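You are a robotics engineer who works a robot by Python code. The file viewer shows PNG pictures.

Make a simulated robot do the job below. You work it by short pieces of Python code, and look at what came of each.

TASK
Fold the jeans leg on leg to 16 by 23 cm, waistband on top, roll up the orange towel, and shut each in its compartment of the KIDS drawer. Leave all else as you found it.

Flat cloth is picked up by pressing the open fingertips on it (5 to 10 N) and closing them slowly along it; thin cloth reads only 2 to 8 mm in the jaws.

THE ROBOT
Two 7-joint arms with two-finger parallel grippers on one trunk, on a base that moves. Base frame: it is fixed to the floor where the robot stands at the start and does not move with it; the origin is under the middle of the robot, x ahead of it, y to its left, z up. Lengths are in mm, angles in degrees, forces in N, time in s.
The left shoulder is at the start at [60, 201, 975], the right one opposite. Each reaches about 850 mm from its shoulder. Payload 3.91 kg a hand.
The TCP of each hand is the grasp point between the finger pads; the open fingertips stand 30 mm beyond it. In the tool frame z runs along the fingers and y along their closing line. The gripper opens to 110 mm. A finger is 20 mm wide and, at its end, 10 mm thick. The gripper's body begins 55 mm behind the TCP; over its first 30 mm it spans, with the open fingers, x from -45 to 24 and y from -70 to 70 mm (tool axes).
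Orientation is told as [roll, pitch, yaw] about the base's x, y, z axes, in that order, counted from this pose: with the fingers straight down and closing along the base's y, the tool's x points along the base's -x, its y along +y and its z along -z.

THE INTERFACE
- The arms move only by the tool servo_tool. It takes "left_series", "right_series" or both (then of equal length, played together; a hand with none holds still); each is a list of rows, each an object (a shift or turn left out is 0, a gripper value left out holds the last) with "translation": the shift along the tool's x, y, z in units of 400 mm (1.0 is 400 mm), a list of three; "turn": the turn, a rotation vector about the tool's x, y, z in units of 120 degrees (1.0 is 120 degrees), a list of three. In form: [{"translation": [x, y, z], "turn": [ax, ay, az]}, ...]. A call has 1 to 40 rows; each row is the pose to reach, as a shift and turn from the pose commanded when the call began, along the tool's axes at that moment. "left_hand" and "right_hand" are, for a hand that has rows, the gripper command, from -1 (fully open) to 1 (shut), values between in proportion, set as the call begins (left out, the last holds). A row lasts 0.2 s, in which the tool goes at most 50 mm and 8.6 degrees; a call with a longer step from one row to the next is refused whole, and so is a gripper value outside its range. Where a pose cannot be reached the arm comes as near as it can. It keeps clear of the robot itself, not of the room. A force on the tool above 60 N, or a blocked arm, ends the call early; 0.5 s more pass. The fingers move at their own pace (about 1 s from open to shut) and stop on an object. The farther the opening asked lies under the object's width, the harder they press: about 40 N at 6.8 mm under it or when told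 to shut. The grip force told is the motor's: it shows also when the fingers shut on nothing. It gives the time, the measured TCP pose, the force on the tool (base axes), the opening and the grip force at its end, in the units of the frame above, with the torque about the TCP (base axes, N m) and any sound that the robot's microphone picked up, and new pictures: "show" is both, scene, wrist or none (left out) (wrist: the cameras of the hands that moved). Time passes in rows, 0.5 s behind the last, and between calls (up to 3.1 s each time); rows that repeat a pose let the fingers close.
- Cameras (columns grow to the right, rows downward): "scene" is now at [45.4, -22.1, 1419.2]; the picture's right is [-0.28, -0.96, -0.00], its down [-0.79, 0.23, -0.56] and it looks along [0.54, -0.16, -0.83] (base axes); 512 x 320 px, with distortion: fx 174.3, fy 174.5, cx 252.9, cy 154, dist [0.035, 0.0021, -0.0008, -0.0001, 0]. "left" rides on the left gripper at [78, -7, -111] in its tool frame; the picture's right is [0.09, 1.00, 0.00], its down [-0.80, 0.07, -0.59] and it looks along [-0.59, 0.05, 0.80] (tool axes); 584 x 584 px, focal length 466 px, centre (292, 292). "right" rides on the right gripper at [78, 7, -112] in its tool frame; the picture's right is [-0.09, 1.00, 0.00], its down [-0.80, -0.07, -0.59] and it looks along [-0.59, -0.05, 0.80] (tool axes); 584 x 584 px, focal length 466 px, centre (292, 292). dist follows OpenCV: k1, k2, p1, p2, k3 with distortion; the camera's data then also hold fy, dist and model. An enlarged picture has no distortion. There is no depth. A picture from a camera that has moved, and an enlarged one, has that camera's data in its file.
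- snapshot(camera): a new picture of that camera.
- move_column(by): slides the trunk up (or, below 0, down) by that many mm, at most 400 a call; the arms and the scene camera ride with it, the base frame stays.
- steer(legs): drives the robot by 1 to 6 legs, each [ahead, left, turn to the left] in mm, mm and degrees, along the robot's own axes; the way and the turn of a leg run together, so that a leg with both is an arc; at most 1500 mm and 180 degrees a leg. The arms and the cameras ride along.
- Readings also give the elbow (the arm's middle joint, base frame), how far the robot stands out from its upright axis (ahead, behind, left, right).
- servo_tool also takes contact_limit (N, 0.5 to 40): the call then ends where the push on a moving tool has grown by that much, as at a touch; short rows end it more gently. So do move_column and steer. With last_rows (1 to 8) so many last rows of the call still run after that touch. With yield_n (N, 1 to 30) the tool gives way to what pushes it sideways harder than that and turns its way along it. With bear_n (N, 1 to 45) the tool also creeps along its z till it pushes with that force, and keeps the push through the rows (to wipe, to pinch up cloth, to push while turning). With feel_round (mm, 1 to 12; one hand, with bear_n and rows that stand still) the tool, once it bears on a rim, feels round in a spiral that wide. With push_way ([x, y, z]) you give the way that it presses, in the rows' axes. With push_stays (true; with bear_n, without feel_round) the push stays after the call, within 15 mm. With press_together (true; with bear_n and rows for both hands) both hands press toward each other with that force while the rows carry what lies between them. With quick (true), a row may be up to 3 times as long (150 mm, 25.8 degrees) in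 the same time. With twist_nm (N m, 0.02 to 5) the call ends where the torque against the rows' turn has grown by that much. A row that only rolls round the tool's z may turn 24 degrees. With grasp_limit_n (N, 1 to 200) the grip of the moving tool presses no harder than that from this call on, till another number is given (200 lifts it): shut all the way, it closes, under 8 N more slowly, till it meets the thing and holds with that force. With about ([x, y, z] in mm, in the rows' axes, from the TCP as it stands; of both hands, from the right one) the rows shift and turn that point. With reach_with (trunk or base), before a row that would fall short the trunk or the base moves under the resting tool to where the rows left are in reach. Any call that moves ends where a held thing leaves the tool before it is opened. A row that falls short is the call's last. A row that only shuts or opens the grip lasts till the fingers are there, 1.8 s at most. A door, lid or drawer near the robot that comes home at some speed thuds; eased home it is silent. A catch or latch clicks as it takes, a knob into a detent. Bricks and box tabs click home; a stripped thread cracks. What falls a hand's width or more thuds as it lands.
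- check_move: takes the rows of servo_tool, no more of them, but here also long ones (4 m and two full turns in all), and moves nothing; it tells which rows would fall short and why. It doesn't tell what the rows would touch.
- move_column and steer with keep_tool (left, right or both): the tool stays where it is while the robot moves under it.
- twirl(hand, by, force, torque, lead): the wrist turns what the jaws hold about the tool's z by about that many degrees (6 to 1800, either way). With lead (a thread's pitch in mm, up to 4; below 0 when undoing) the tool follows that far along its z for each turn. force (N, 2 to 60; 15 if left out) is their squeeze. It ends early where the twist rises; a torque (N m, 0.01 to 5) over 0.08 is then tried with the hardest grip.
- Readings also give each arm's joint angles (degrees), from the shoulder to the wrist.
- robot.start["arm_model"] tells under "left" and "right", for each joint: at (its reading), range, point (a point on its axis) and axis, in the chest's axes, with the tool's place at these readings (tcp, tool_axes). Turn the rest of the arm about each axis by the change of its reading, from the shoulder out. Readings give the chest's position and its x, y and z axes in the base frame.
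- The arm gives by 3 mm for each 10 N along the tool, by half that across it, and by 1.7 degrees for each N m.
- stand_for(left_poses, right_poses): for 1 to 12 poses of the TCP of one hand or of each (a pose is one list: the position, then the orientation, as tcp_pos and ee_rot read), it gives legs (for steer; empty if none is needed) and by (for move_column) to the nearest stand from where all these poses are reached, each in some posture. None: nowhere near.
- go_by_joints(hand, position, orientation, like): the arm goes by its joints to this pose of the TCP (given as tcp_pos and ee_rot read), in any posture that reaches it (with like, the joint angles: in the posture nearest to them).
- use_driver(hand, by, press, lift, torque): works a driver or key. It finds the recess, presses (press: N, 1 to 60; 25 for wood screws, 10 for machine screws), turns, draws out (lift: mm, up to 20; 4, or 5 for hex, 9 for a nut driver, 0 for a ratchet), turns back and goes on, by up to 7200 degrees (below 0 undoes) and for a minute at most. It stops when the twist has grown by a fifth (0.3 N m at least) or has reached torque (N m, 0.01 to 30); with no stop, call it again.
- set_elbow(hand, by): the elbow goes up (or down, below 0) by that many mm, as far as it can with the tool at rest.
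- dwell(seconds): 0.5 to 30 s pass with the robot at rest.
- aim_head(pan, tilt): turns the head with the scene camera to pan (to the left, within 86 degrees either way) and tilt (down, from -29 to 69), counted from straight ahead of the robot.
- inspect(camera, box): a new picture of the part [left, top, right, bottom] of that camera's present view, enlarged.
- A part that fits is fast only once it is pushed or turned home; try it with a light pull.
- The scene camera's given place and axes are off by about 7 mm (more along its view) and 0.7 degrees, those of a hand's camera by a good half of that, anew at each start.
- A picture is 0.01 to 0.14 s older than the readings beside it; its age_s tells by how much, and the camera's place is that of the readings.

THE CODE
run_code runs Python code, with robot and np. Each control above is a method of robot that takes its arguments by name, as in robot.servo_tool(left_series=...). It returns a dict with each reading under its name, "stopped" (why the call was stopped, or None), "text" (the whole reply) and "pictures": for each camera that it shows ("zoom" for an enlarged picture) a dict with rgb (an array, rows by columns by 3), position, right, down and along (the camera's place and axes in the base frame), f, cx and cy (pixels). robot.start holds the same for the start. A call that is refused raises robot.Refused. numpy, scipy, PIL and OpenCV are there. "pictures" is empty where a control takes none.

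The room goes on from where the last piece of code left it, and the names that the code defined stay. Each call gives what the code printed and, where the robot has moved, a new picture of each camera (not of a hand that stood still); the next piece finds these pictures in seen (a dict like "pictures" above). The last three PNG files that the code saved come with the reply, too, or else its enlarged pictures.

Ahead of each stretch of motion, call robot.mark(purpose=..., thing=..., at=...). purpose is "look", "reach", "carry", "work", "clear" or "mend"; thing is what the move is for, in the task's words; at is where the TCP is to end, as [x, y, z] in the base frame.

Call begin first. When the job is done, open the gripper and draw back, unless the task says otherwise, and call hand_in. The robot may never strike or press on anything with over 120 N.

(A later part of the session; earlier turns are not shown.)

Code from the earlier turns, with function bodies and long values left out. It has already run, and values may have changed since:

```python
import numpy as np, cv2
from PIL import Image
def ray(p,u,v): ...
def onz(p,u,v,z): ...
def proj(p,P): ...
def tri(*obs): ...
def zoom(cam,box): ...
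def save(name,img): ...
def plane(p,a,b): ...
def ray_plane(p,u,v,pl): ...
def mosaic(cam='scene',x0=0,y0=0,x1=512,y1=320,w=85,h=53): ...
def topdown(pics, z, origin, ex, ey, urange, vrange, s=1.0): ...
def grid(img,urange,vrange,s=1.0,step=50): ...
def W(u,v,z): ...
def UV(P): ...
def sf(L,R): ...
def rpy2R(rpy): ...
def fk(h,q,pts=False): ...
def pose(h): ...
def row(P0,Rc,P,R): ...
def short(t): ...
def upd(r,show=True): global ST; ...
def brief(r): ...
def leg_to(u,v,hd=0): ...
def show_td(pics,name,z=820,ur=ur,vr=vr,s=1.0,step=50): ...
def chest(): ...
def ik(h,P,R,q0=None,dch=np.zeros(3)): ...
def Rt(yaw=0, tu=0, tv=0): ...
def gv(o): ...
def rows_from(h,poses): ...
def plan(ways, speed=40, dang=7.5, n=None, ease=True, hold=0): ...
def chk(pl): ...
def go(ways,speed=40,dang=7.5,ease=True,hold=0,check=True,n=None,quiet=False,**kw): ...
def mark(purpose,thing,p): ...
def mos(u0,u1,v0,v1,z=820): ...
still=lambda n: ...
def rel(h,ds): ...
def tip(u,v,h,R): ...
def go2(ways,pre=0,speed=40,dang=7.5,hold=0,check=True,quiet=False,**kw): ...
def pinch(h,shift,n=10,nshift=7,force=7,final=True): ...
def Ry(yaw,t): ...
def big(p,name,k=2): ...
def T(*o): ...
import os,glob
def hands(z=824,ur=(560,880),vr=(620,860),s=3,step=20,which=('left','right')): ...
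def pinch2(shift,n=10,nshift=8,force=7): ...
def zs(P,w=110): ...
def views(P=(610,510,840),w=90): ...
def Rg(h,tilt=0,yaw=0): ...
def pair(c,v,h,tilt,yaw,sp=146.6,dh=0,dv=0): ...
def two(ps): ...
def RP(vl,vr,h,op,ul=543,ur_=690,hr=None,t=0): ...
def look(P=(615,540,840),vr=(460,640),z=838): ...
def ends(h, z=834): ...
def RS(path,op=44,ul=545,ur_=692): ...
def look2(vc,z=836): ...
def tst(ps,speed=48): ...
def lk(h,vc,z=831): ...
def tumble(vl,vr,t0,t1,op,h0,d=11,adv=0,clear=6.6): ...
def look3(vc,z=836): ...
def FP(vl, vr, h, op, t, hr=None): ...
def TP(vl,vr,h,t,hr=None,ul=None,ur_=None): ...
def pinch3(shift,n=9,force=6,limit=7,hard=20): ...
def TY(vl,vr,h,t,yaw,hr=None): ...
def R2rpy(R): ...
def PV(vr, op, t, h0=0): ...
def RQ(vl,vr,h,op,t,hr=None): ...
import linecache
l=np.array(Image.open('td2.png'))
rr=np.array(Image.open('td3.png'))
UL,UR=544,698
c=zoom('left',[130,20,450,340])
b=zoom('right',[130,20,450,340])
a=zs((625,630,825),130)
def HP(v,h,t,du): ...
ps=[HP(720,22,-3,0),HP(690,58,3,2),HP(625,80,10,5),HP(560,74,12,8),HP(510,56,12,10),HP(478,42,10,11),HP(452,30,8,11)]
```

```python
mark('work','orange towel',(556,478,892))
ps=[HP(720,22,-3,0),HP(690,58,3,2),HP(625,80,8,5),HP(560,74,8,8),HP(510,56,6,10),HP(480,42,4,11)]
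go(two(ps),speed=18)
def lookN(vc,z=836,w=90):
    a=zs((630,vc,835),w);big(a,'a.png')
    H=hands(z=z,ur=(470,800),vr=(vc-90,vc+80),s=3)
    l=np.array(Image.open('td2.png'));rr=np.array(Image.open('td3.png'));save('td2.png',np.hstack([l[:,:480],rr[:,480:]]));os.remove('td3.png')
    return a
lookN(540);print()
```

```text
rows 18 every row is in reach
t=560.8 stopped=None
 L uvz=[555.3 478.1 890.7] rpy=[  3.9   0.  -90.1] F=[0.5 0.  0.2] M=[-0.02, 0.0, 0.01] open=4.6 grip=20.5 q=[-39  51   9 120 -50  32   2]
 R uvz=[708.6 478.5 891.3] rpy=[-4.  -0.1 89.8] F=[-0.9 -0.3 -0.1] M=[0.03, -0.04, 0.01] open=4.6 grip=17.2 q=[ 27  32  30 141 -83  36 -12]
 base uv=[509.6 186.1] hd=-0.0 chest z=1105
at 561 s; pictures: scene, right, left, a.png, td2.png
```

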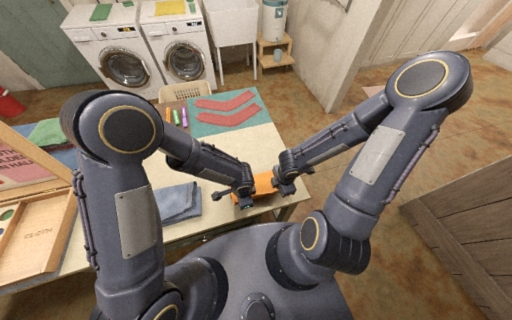

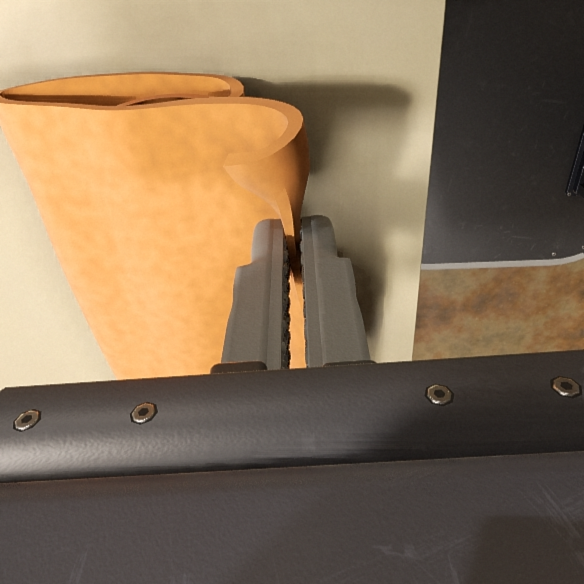

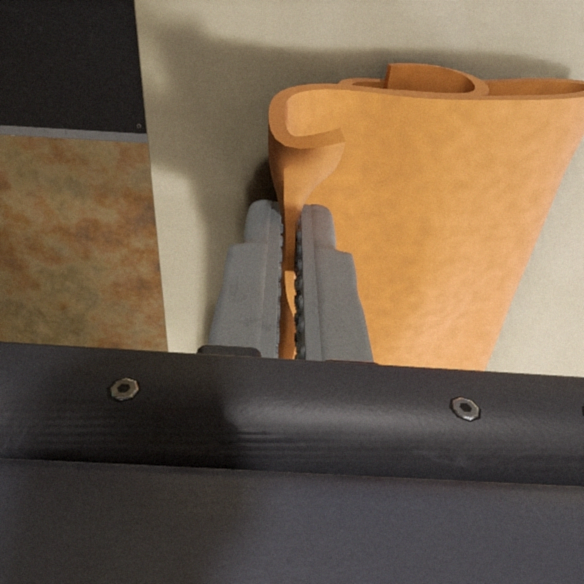

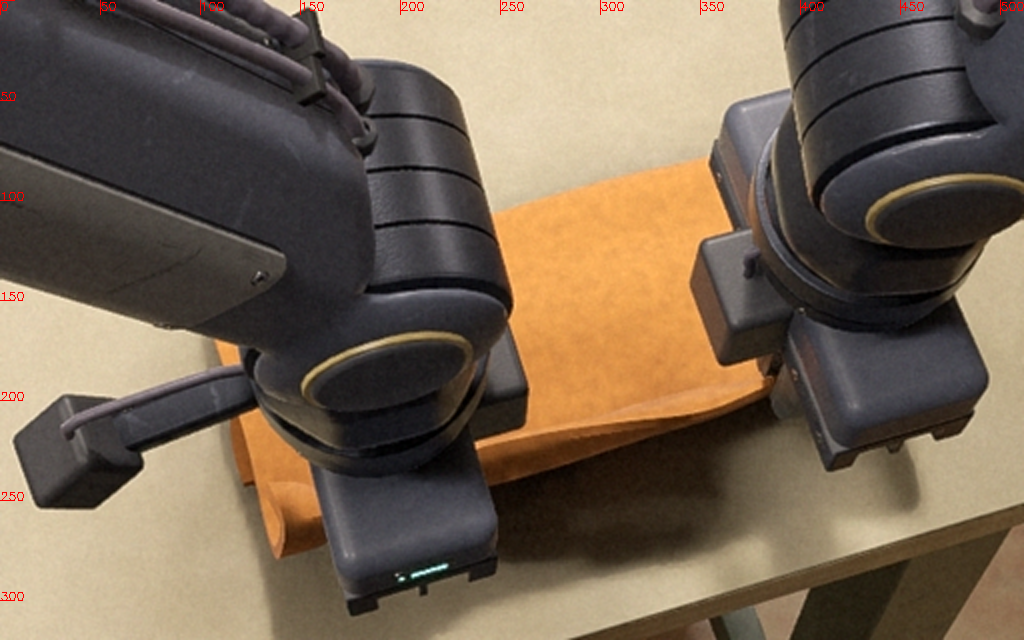

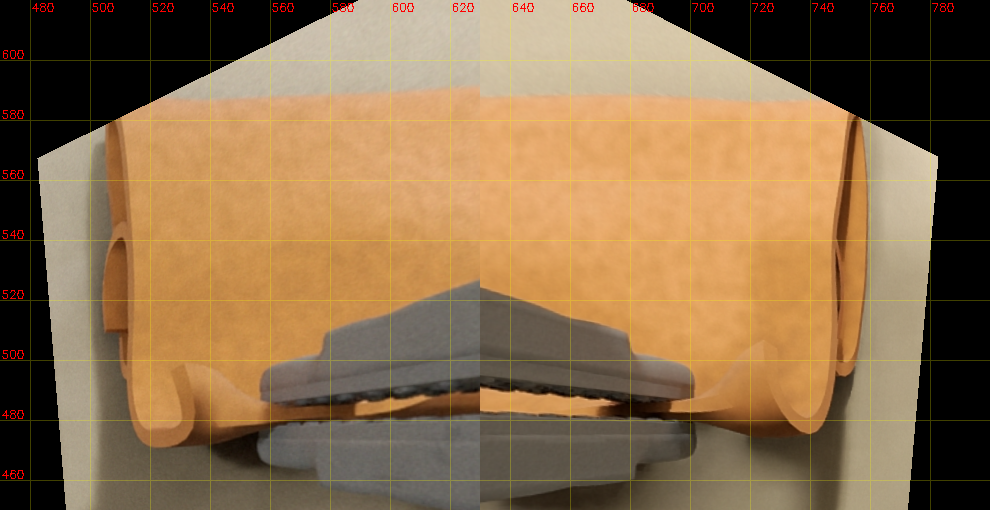

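```python
print(RP.__code__.co_filename, HP.__code__.co_filename, PV.__code__.co_filename)
ks=[k for k in linecache.cache.keys() if not k.endswith('.py') or 'site-packages' not in k]
print(len(ks),ks[-12:])
```

```text
code75 code192 code161
195 ['code183', 'code184', 'code185', 'code186', 'code187', 'code188', 'code189', 'code190', 'code191', 'code192', 'code193', 'code194']
at 561 s; pictures: none, as the robot has not moved
```

```python
mark('mend','orange towel',(555,625,1018))
ps=[HP(494,85,4,11),HP(540,124,0,10),HP(620,126,-5,9),HP(712,116,-8,8),HP(680,150,-4,8),HP(628,168,2,9)]
go(two(ps),speed=24)
a=zs((630,600,880),130);big(a,'a.png')
H=hands(z=834,ur=(470,800),vr=(500,700),s=3)
```

```text
rows 18 every row is in reach
t=565.1 stopped=None
 L uvz=[ 553.6  627.  1017.9] rpy=[  1.6  -0.3 -90.1] F=[ 0.6  0.6 -0.2] M=[0.03, 0.17, 0.03] open=4.6 grip=20.4 q=[-22  46  21  90 -35  63 -31]
 R uvz=[ 705.4  627.1 1017. ] rpy=[-1.6  0.1 90.1] F=[-0.3 -0.3  0. ] M=[0.01, 0.01, 0.01] open=4.6 grip=16.7 q=[ 26  30  44 106 -46  64 -51]
 base uv=[509.6 186.1] hd=-0.0 chest z=1105
at 565 s; pictures: scene, right, left, a.png, td2.png, td3.png
```

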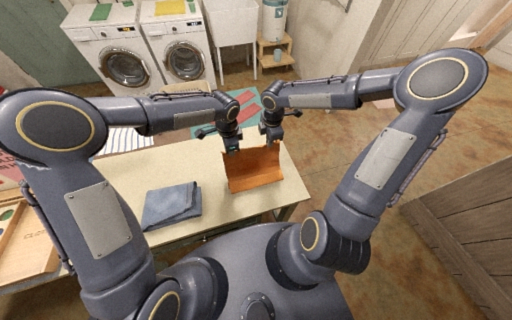

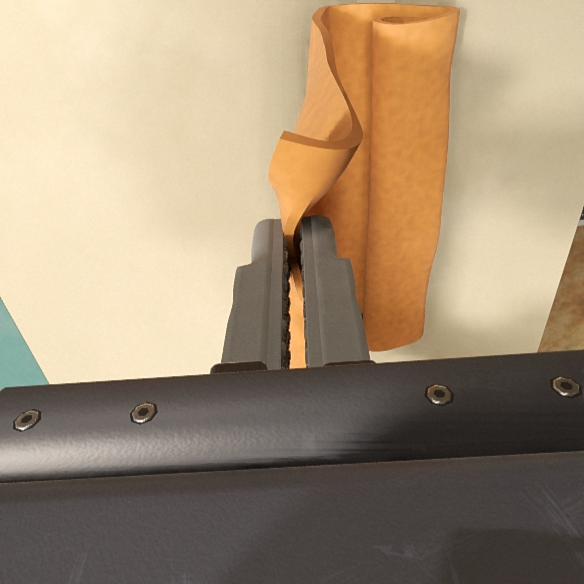

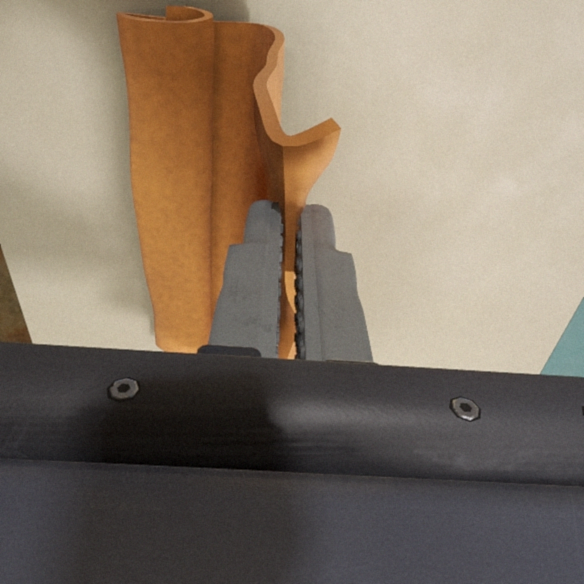

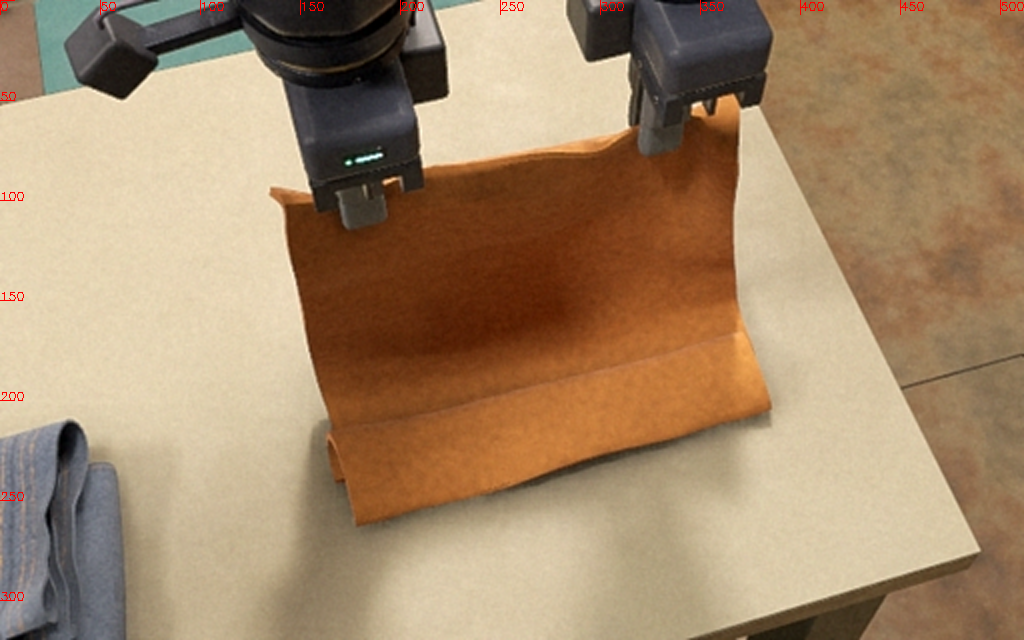

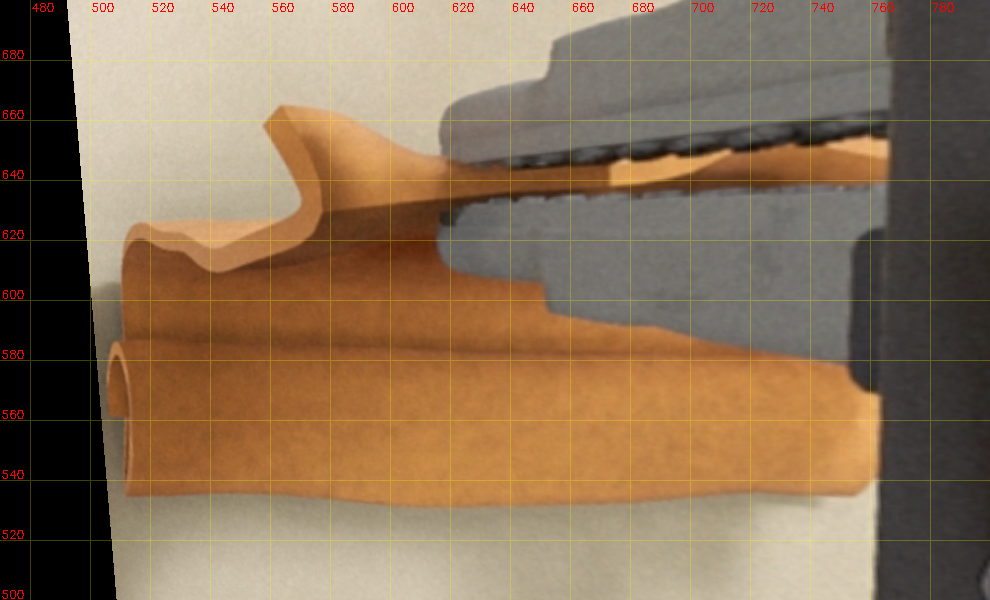

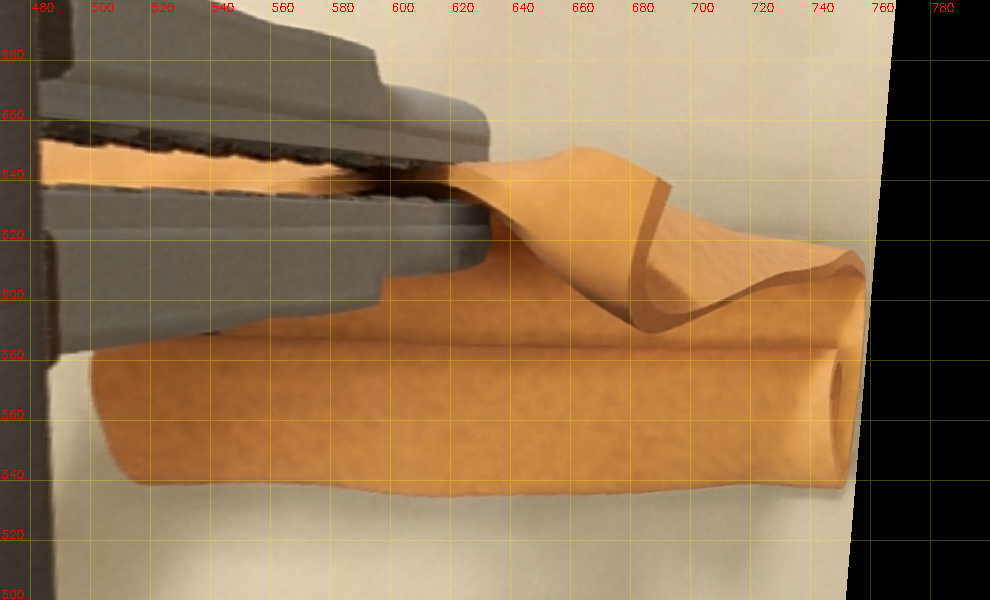

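```python
for v in [790,775,760]:
    ps=[HP(680,145,0,6),HP(v-35,85,-3,4),HP(v-8,30,-3,3),HP(v,6,-3,3)]
    print(v,tst(ps),[ik(h,W(*x[:3]),x[3])[0] for h,x in zip(['left','right'],ps[-1])])
```

```text
790 ok [array([-14.7,  82.5,  17.4,  42.1, -37.5,  70.9, -53.5]), array([ 15.6,  69. ,  31.8,  61.9, -55.1,  68.4, -62.9])]
775 ok [array([-14.5,  79.9,  17.1,  48.4, -37.8,  68. , -50.9]), array([ 16.7,  67. ,  31.7,  66.9, -55.5,  66.5, -60.7])]
760 ok [array([-14.4,  77.6,  16.8,  53.9, -38.1,  65.5, -48.6]), array([ 17.7,  65.1,  31.6,  71.5, -55.9,  64.7, -58.6])]
at 565 s; pictures: scene
```

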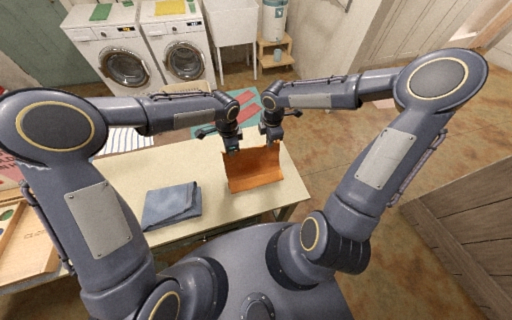

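```python
def HQ(v,h,t,du=0): return TP(v,v,h,t,ul=551+du,ur_=701+du)
mark('mend','orange towel',(551,770,865))
ps=[HQ(680,145,0,2),HQ(745,88,-3,1),HQ(774,32,-3),HQ(781,7,-3)]
go(two(ps),speed=26,quiet=True)
go2(two([HQ(776,14,-3),HQ(771,15,-2.8)]),pre=1,speed=6,left_hand=gv(50),right_hand=gv(50),grasp_limit_n=200)
a=zs((625,680,825),150);big(a,'a.png')
H=hands(z=824,ur=(470,790),vr=(700,830),s=3)
l=np.array(Image.open('td2.png'));rr=np.array(Image.open('td3.png'));save('td2.png',np.hstack([l[:,:465],rr[:,465:]]));os.remove('td3.png')
```

```text
rows 11 every row is in reach
rows 5 every row is in reach
t=570.4 stopped=None
 L uvz=[551.1 772.8 865.9] rpy=[ -2.7   0.  -89.8] F=[ 0.1  0.4 -0.1] M=[0.01, 0.05, 0.01] open=49.6 grip=0.1 q=[-15  78  16  51 -37  67 -50]
 R uvz=[700.5 772.9 865.1] rpy=[ 3.2  0.  90.1] F=[-0.2 -0.2  0.1] M=[-0.01, -0.02, -0.01] open=49.9 grip=0.1 q=[ 17  65  32  69 -55  67 -60]
 base uv=[509.6 186.1] hd=-0.0 chest z=1104
at 570 s; pictures: scene, right, left, a.png, td2.png
```

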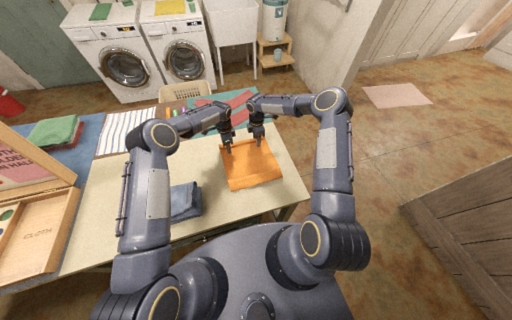

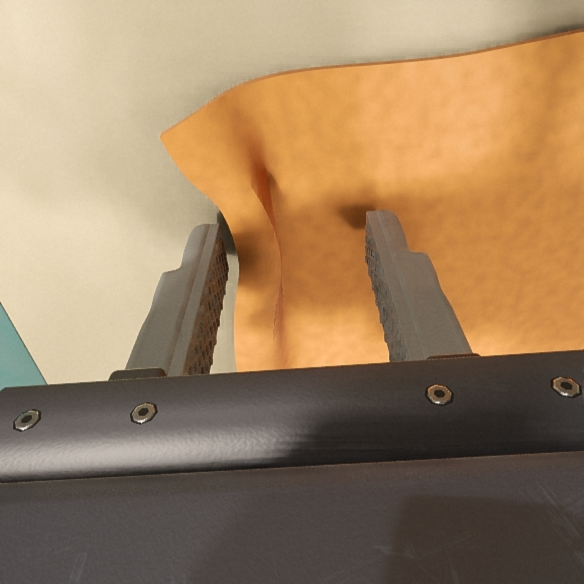

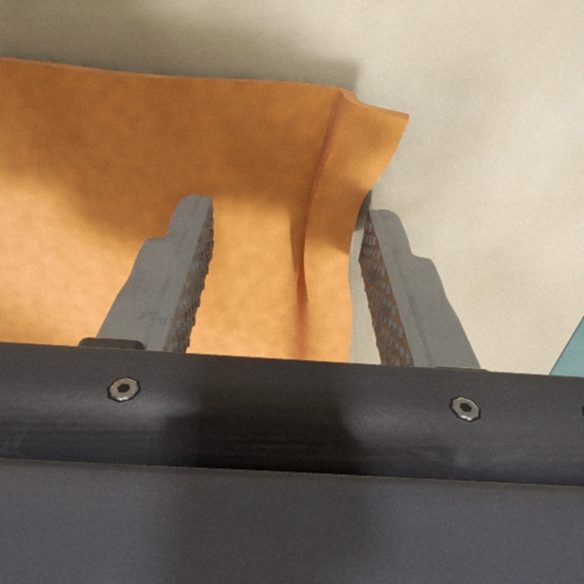

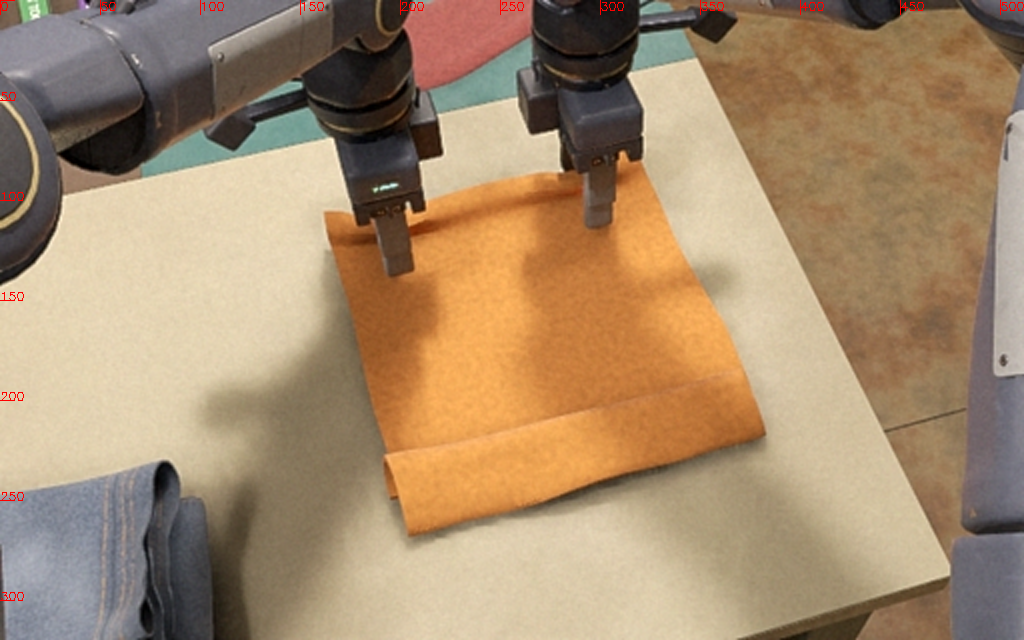

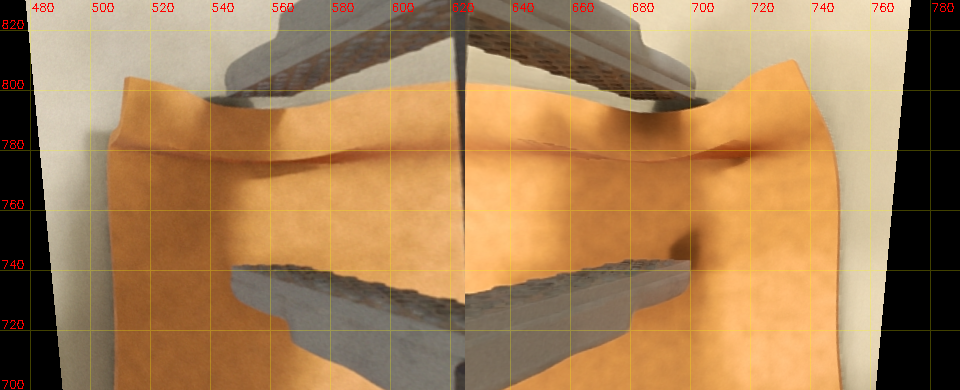

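```python
mark('mend','orange towel',(551,781,856))
go(two([HQ(778,14,-2.8),HQ(779,6,-2.8)]),speed=7,quiet=False)
H=hands(z=824,ur=(470,790),vr=(720,840),s=3)
l=np.array(Image.open('td2.png'));rr=np.array(Image.open('td3.png'));save('td2.png',np.hstack([l[:,:465],rr[:,465:]]));os.remove('td3.png')
```

```text
rows 4 every row is in reach
t=571.5 stopped=None
 L uvz=[551.  780.2 855.4] rpy=[ -2.8   0.  -90.3] F=[-0.1  0.3  0.3] M=[-0.01, 0.04, 0.01] open=49.6 grip=0.1 q=[-15  80  16  48 -37  68 -52]
 R uvz=[701.5 780.2 856.2] rpy=[ 2.9  0.1 90.1] F=[-0.2  0.1  0. ] M=[-0.03, -0.01, 0.0] open=49.9 grip=0.2 q=[ 17  67  33  67 -57  67 -60]
 base uv=[509.6 186.1] hd=-0.0 chest z=1105
at 572 s; pictures: scene, right, left, td2.png
```

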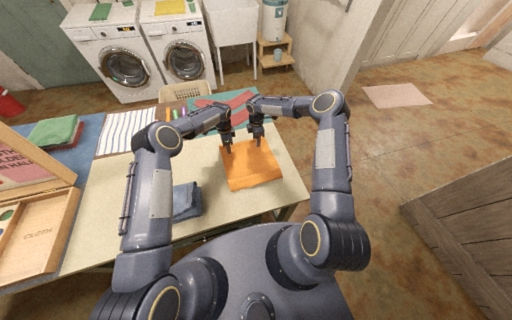

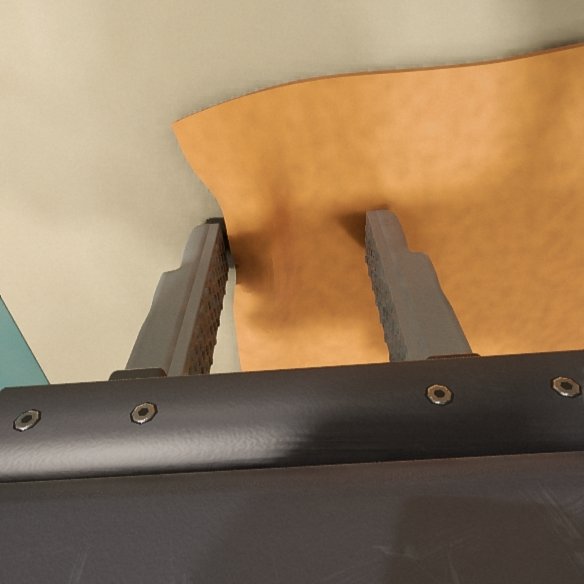

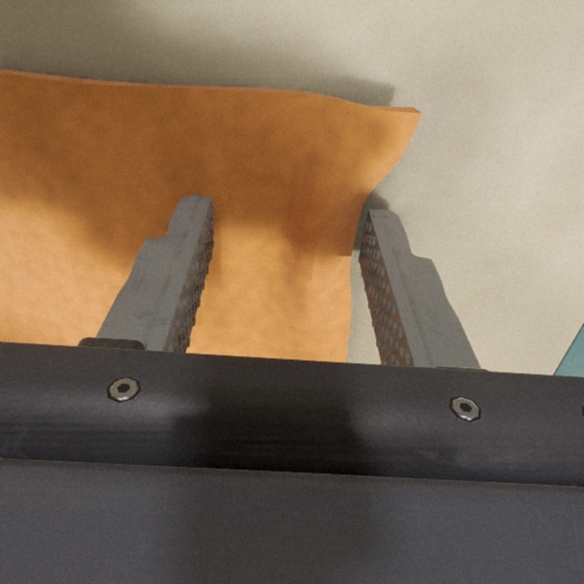

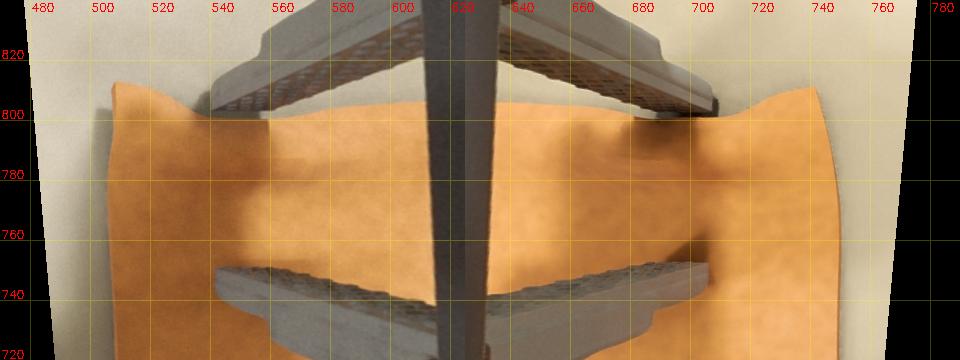

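```python
mark('mend','orange towel',(551,772,853))
r=pinch2((0,-8,0),n=12,nshift=12)
c=zoom('left',[130,20,450,340]);b=zoom('right',[130,20,450,340]);save('b.png',np.hstack([c['rgb'],b['rgb']]))
a=zs((625,750,830),90);big(a,'a.png')
```

```text
t=572.7 stopped=None
 L uvz=[551.2 780.1 851.6] rpy=[ -2.8  -0.1 -90.2] F=[0.  1.3 7.4] M=[0.0, 0.22, 0.03] open=49.6 grip=0.1 q=[-15  80  16  47 -37  68 -52]
 R uvz=[701.3 780.1 851.4] rpy=[ 2.9  0.1 90.1] F=[0.7 1.4 7.6] M=[-0.06, 0.12, 0.01] open=49.6 grip=0.0 q=[ 17  68  33  66 -57  67 -61]
 base uv=[509.6 186.1] hd=-0.0 chest z=1105
t=579.0 stopped=None
 L uvz=[550.9 772.9 852.5] rpy=[ -2.7  -0.2 -90.2] F=[0.2 1.5 7.2] M=[0.03, 0.06, 0.0] open=11.3 grip=4.6 q=[-15  79  16  51 -37  66 -51]
 R uvz=[701.2 772.9 852.5] rpy=[ 2.6 -0.3 89.9] F=[-0.7  1.7  6.6] M=[-0.02, 0.01, -0.01] open=9.0 grip=7.7 q=[ 18  67  33  69 -57  65 -60]
 base uv=[509.6 186.1] hd=-0.0 chest z=1105
t=580.4 stopped=None
 L uvz=[551.4 772.7 852.7] rpy=[ -2.8  -0.2 -90.3] F=[0.1 0.9 6.1] M=[-0.03, 0.06, -0.01] open=6.7 grip=25.0 q=[-15  79  16  50 -37  66 -51]
 R uvz=[700.8 772.2 852.8] rpy=[ 2.6 -0.4 89.8] F=[-0.4  0.6  5.2] M=[-0.07, 0.03, 0.0] open=5.5 grip=29.5 q=[ 18  66  33  69 -57  65 -59]
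 base uv=[509.6 186.1] hd=-0.0 chest z=1105
at 580 s; pictures: scene, right, left, b.png, a.png
```

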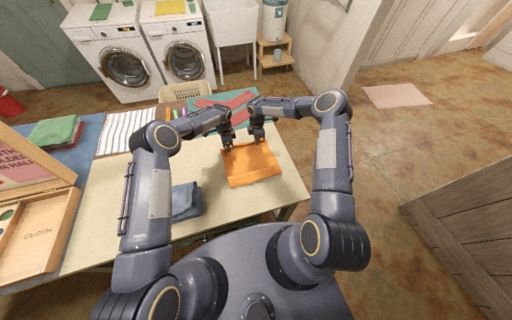

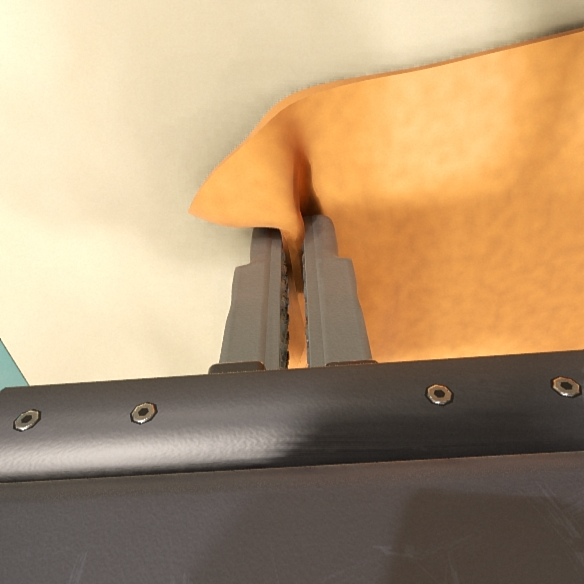

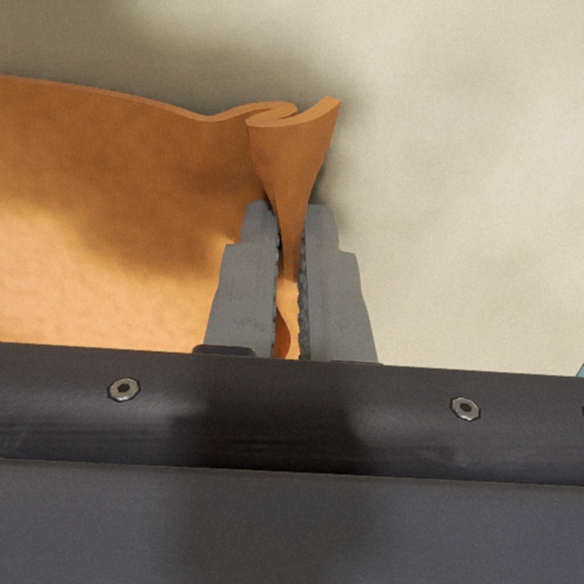

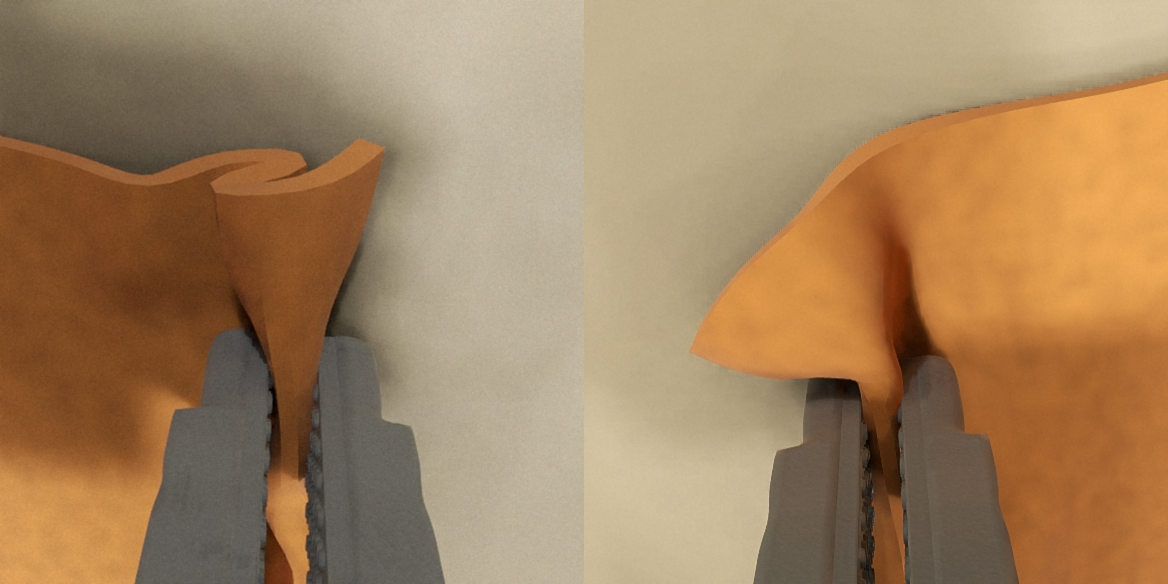

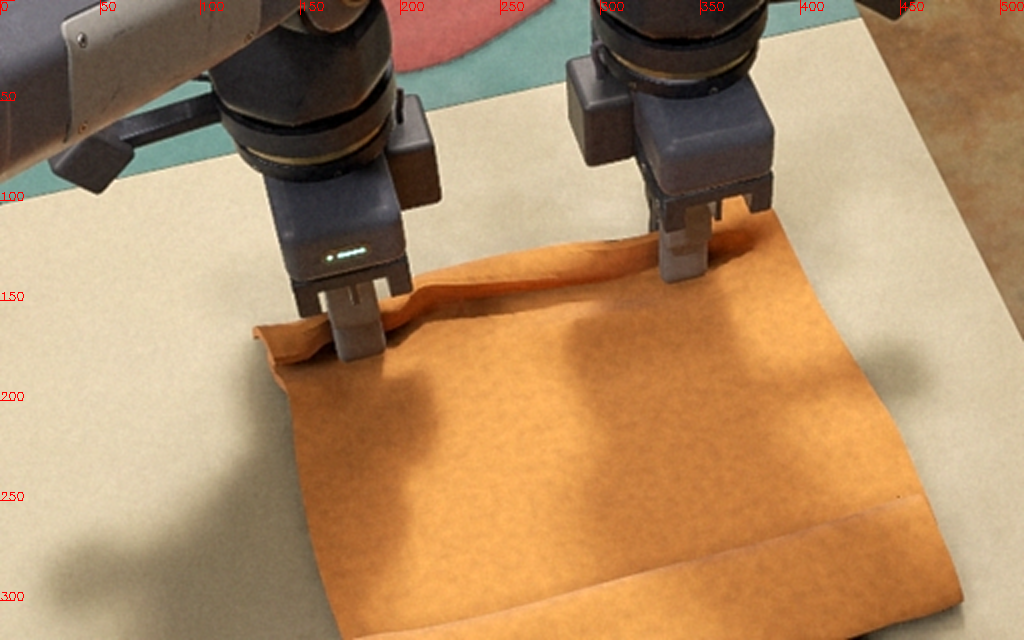

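```python
ps=[pair(626,*x,0,149) for x in [(765,50,0),(795,200,10),(862,366,25)]]
mark('mend','orange towel',ps[-1][1])
r=go(two(ps),speed=34,hold=3)
a=zs((626,860,1000),170);big(a,'a.png')
```

```text
rows 15 every row is in reach
t=583.5 stopped=None
 L uvz=[ 552.2  850.  1209.9] rpy=[ 24.8   0.1 -90. ] F=[-0.   0.2 -0.3] M=[-0.04, 0.08, 0.0] open=4.3 grip=40.0 q=[-30  63  13  20 -42  86 -61]
 R uvz=[ 699.1  848.4 1211.1] rpy=[-24.8   0.4  89.9] F=[-0.3 -0.6 -0.6] M=[0.02, -0.07, -0.02] open=5.2 grip=28.2 q=[  5  44  41  49 -56  80 -68]
 base uv=[509.6 186.1] hd=-0.0 chest z=1105
at 585 s; pictures: scene, right, left, a.png
```

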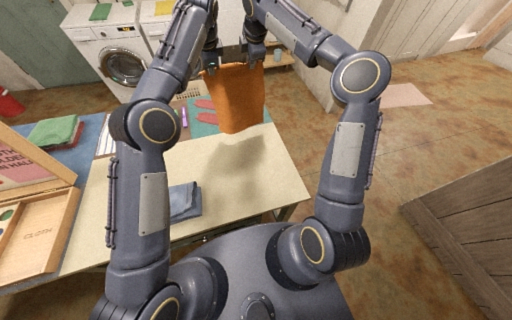

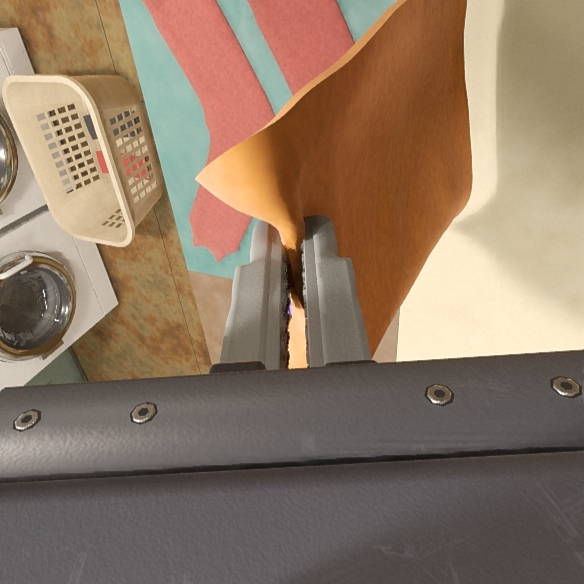

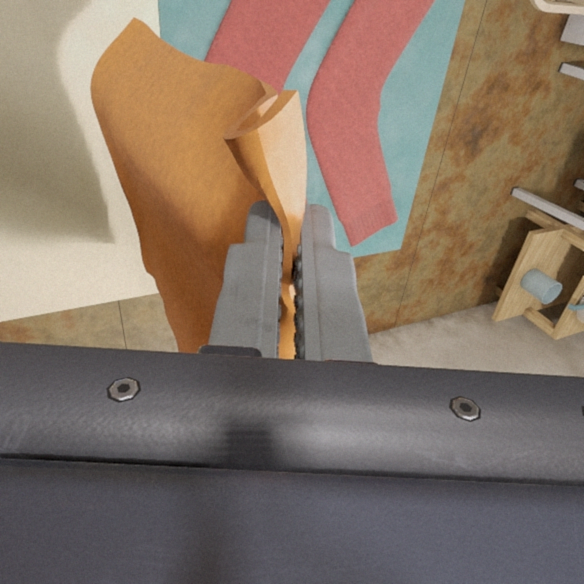

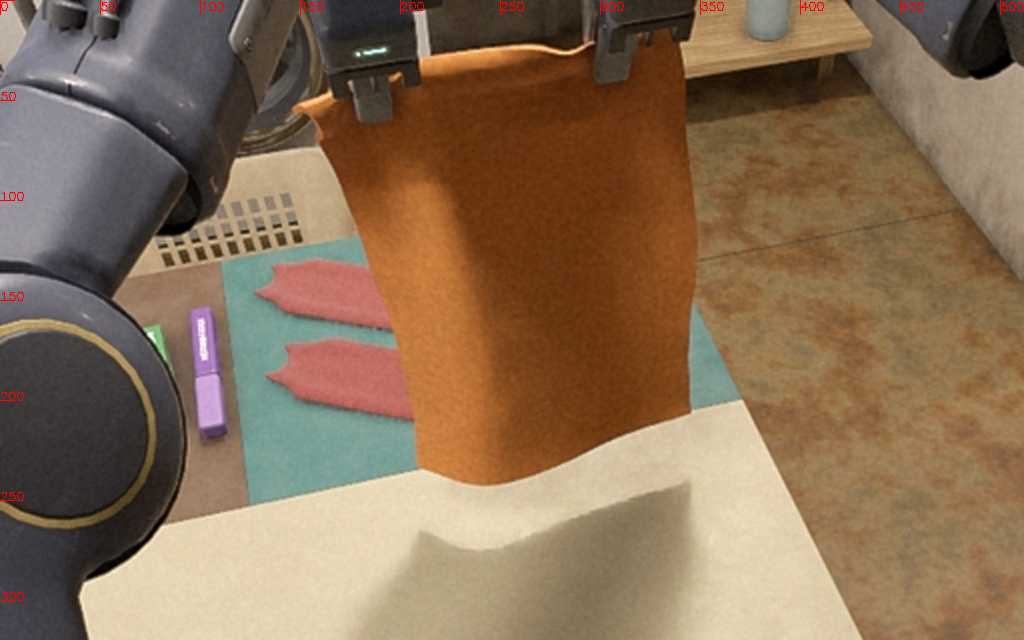

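```python
ps=[pair(626,*x,0,148) for x in [(878,330,24),(847,293,20),(785,251,18),(655,136,14),(552,45,8),(518,14,0),(517,8,-3)]]
mark('work','orange towel',ps[-1][1])
r=go(two(ps),speed=32,hold=1,quiet=True)
c0=zoom('left',[130,20,450,340]);b0=zoom('right',[130,20,450,340]);save('c.png',np.hstack([c0['rgb'],b0['rgb']]))
ps=[pair(626,525,8,-3,0,148)]
r=go2(two(ps),pre=1,speed=5,hold=2,left_hand=gv(21),right_hand=gv(21))
A,C,B=look3(535,z=832)
```

```text
rows 19 every row is in reach
rows 6 every row is in reach
t=596.4 stopped=None
 L uvz=[552.  527.1 858.5] rpy=[ -3.3  -0.2 -89.9] F=[ 0.4 -0.3 -0.4] M=[0.06, 0.01, 0.0] open=21.5 grip=0.1 q=[-26  58  12 108 -45  37 -14]
 R uvz=[700.2 526.5 857. ] rpy=[ 3.2 -0.1 89.8] F=[ 0.  -0.2  0.1] M=[0.01, -0.03, 0.01] open=21.2 grip=0.1 q=[ 24  44  27 126 -71  41 -26]
 base uv=[509.6 186.1] hd=-0.0 chest z=1105
at 596 s; pictures: scene, right, left, a.png, b.png, td2.png
```

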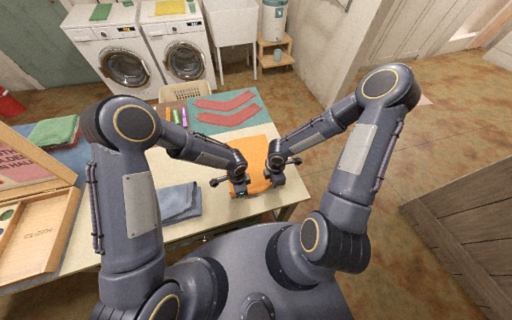

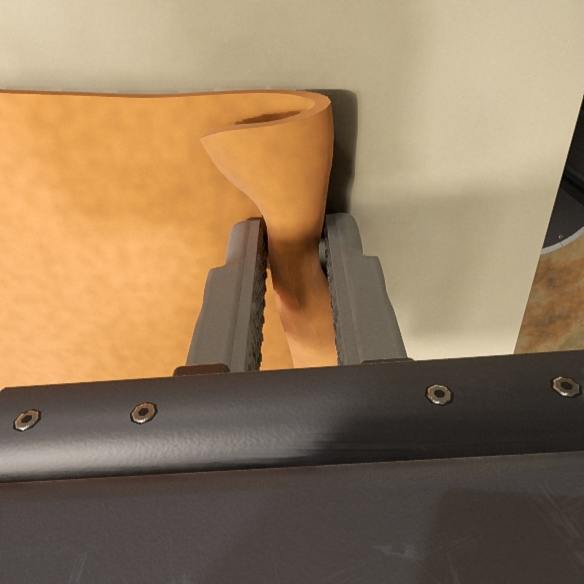

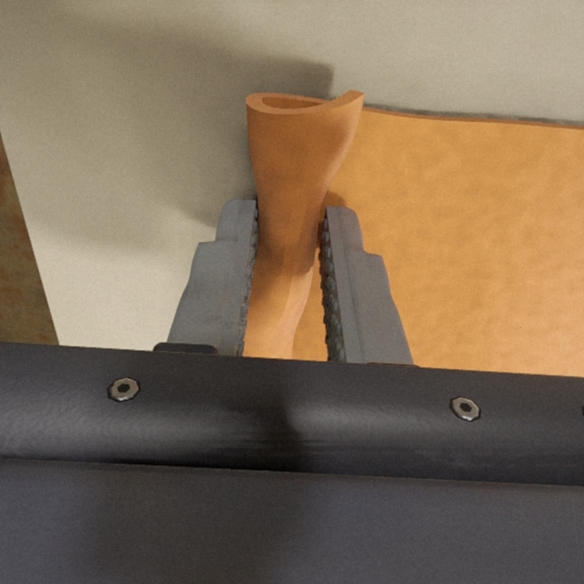

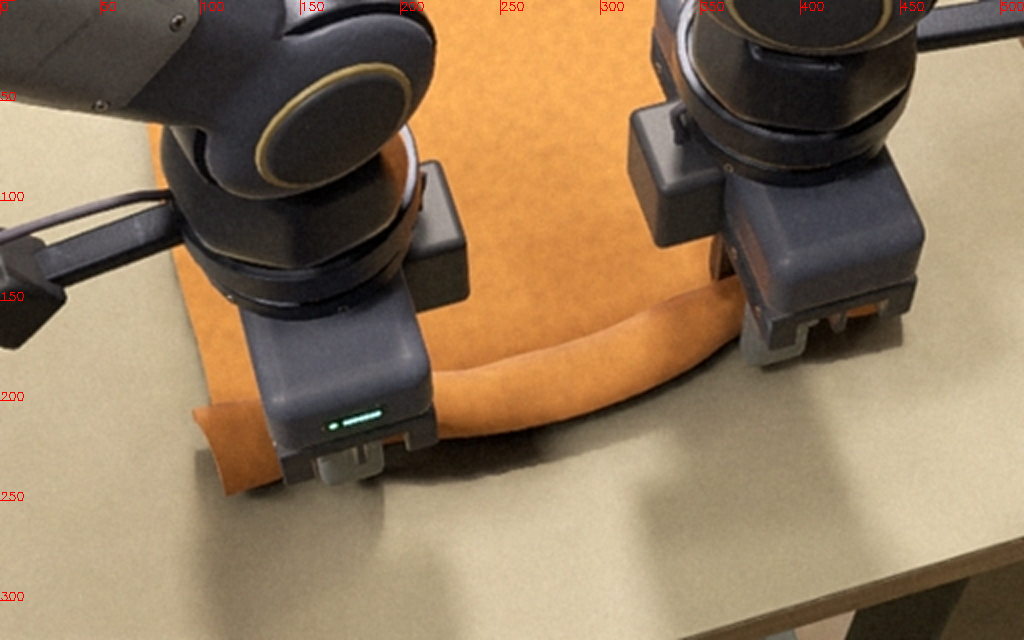

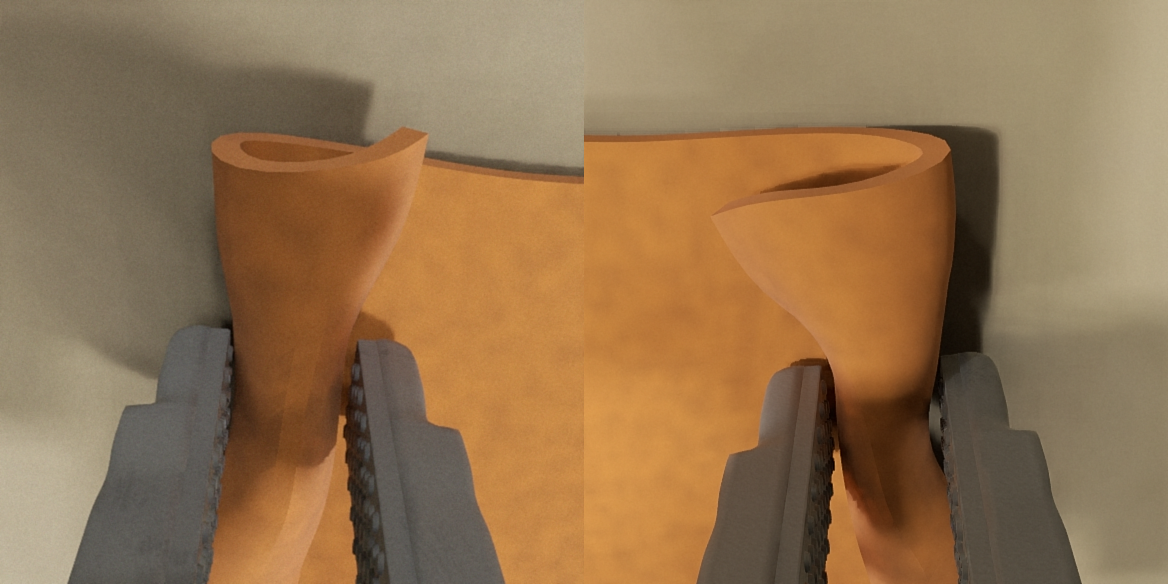

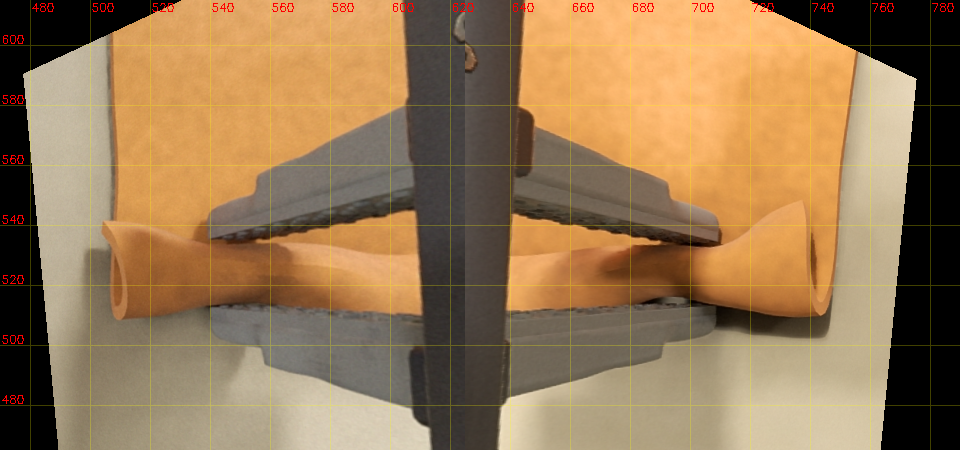

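```python
V0=515; UL,UR=552,700
mark('work','orange towel',(UL,V0+21+18,868))
ps=[RP(V0+d,V0+d,h,36,UL,UR) for d,h in [(0,10),(4,14),(11,17),(21,18)]]
go(two(ps),speed=6,left_hand=gv(36),right_hand=gv(36))
look3(550,832);print()
```

```text
rows 7 every row is in reach
t=598.4 stopped=None
 L uvz=[552.2 553.8 868.2] rpy=[  0.3  -0.1 -90.2] F=[ 0.4 -0.4 -0.2] M=[0.06, -0.03, 0.01] open=36.5 grip=0.0 q=[-27  57  11 106 -46  38 -15]
 R uvz=[700.  554.6 868.5] rpy=[ 0.  -0.4 90.3] F=[-0.  -0.3  0.2] M=[0.02, -0.03, 0.01] open=36.2 grip=0.1 q=[ 24  42  28 124 -70  41 -29]
 base uv=[509.6 186.1] hd=-0.0 chest z=1105
at 599 s; pictures: scene, right, left, a.png, b.png, td2.png
```

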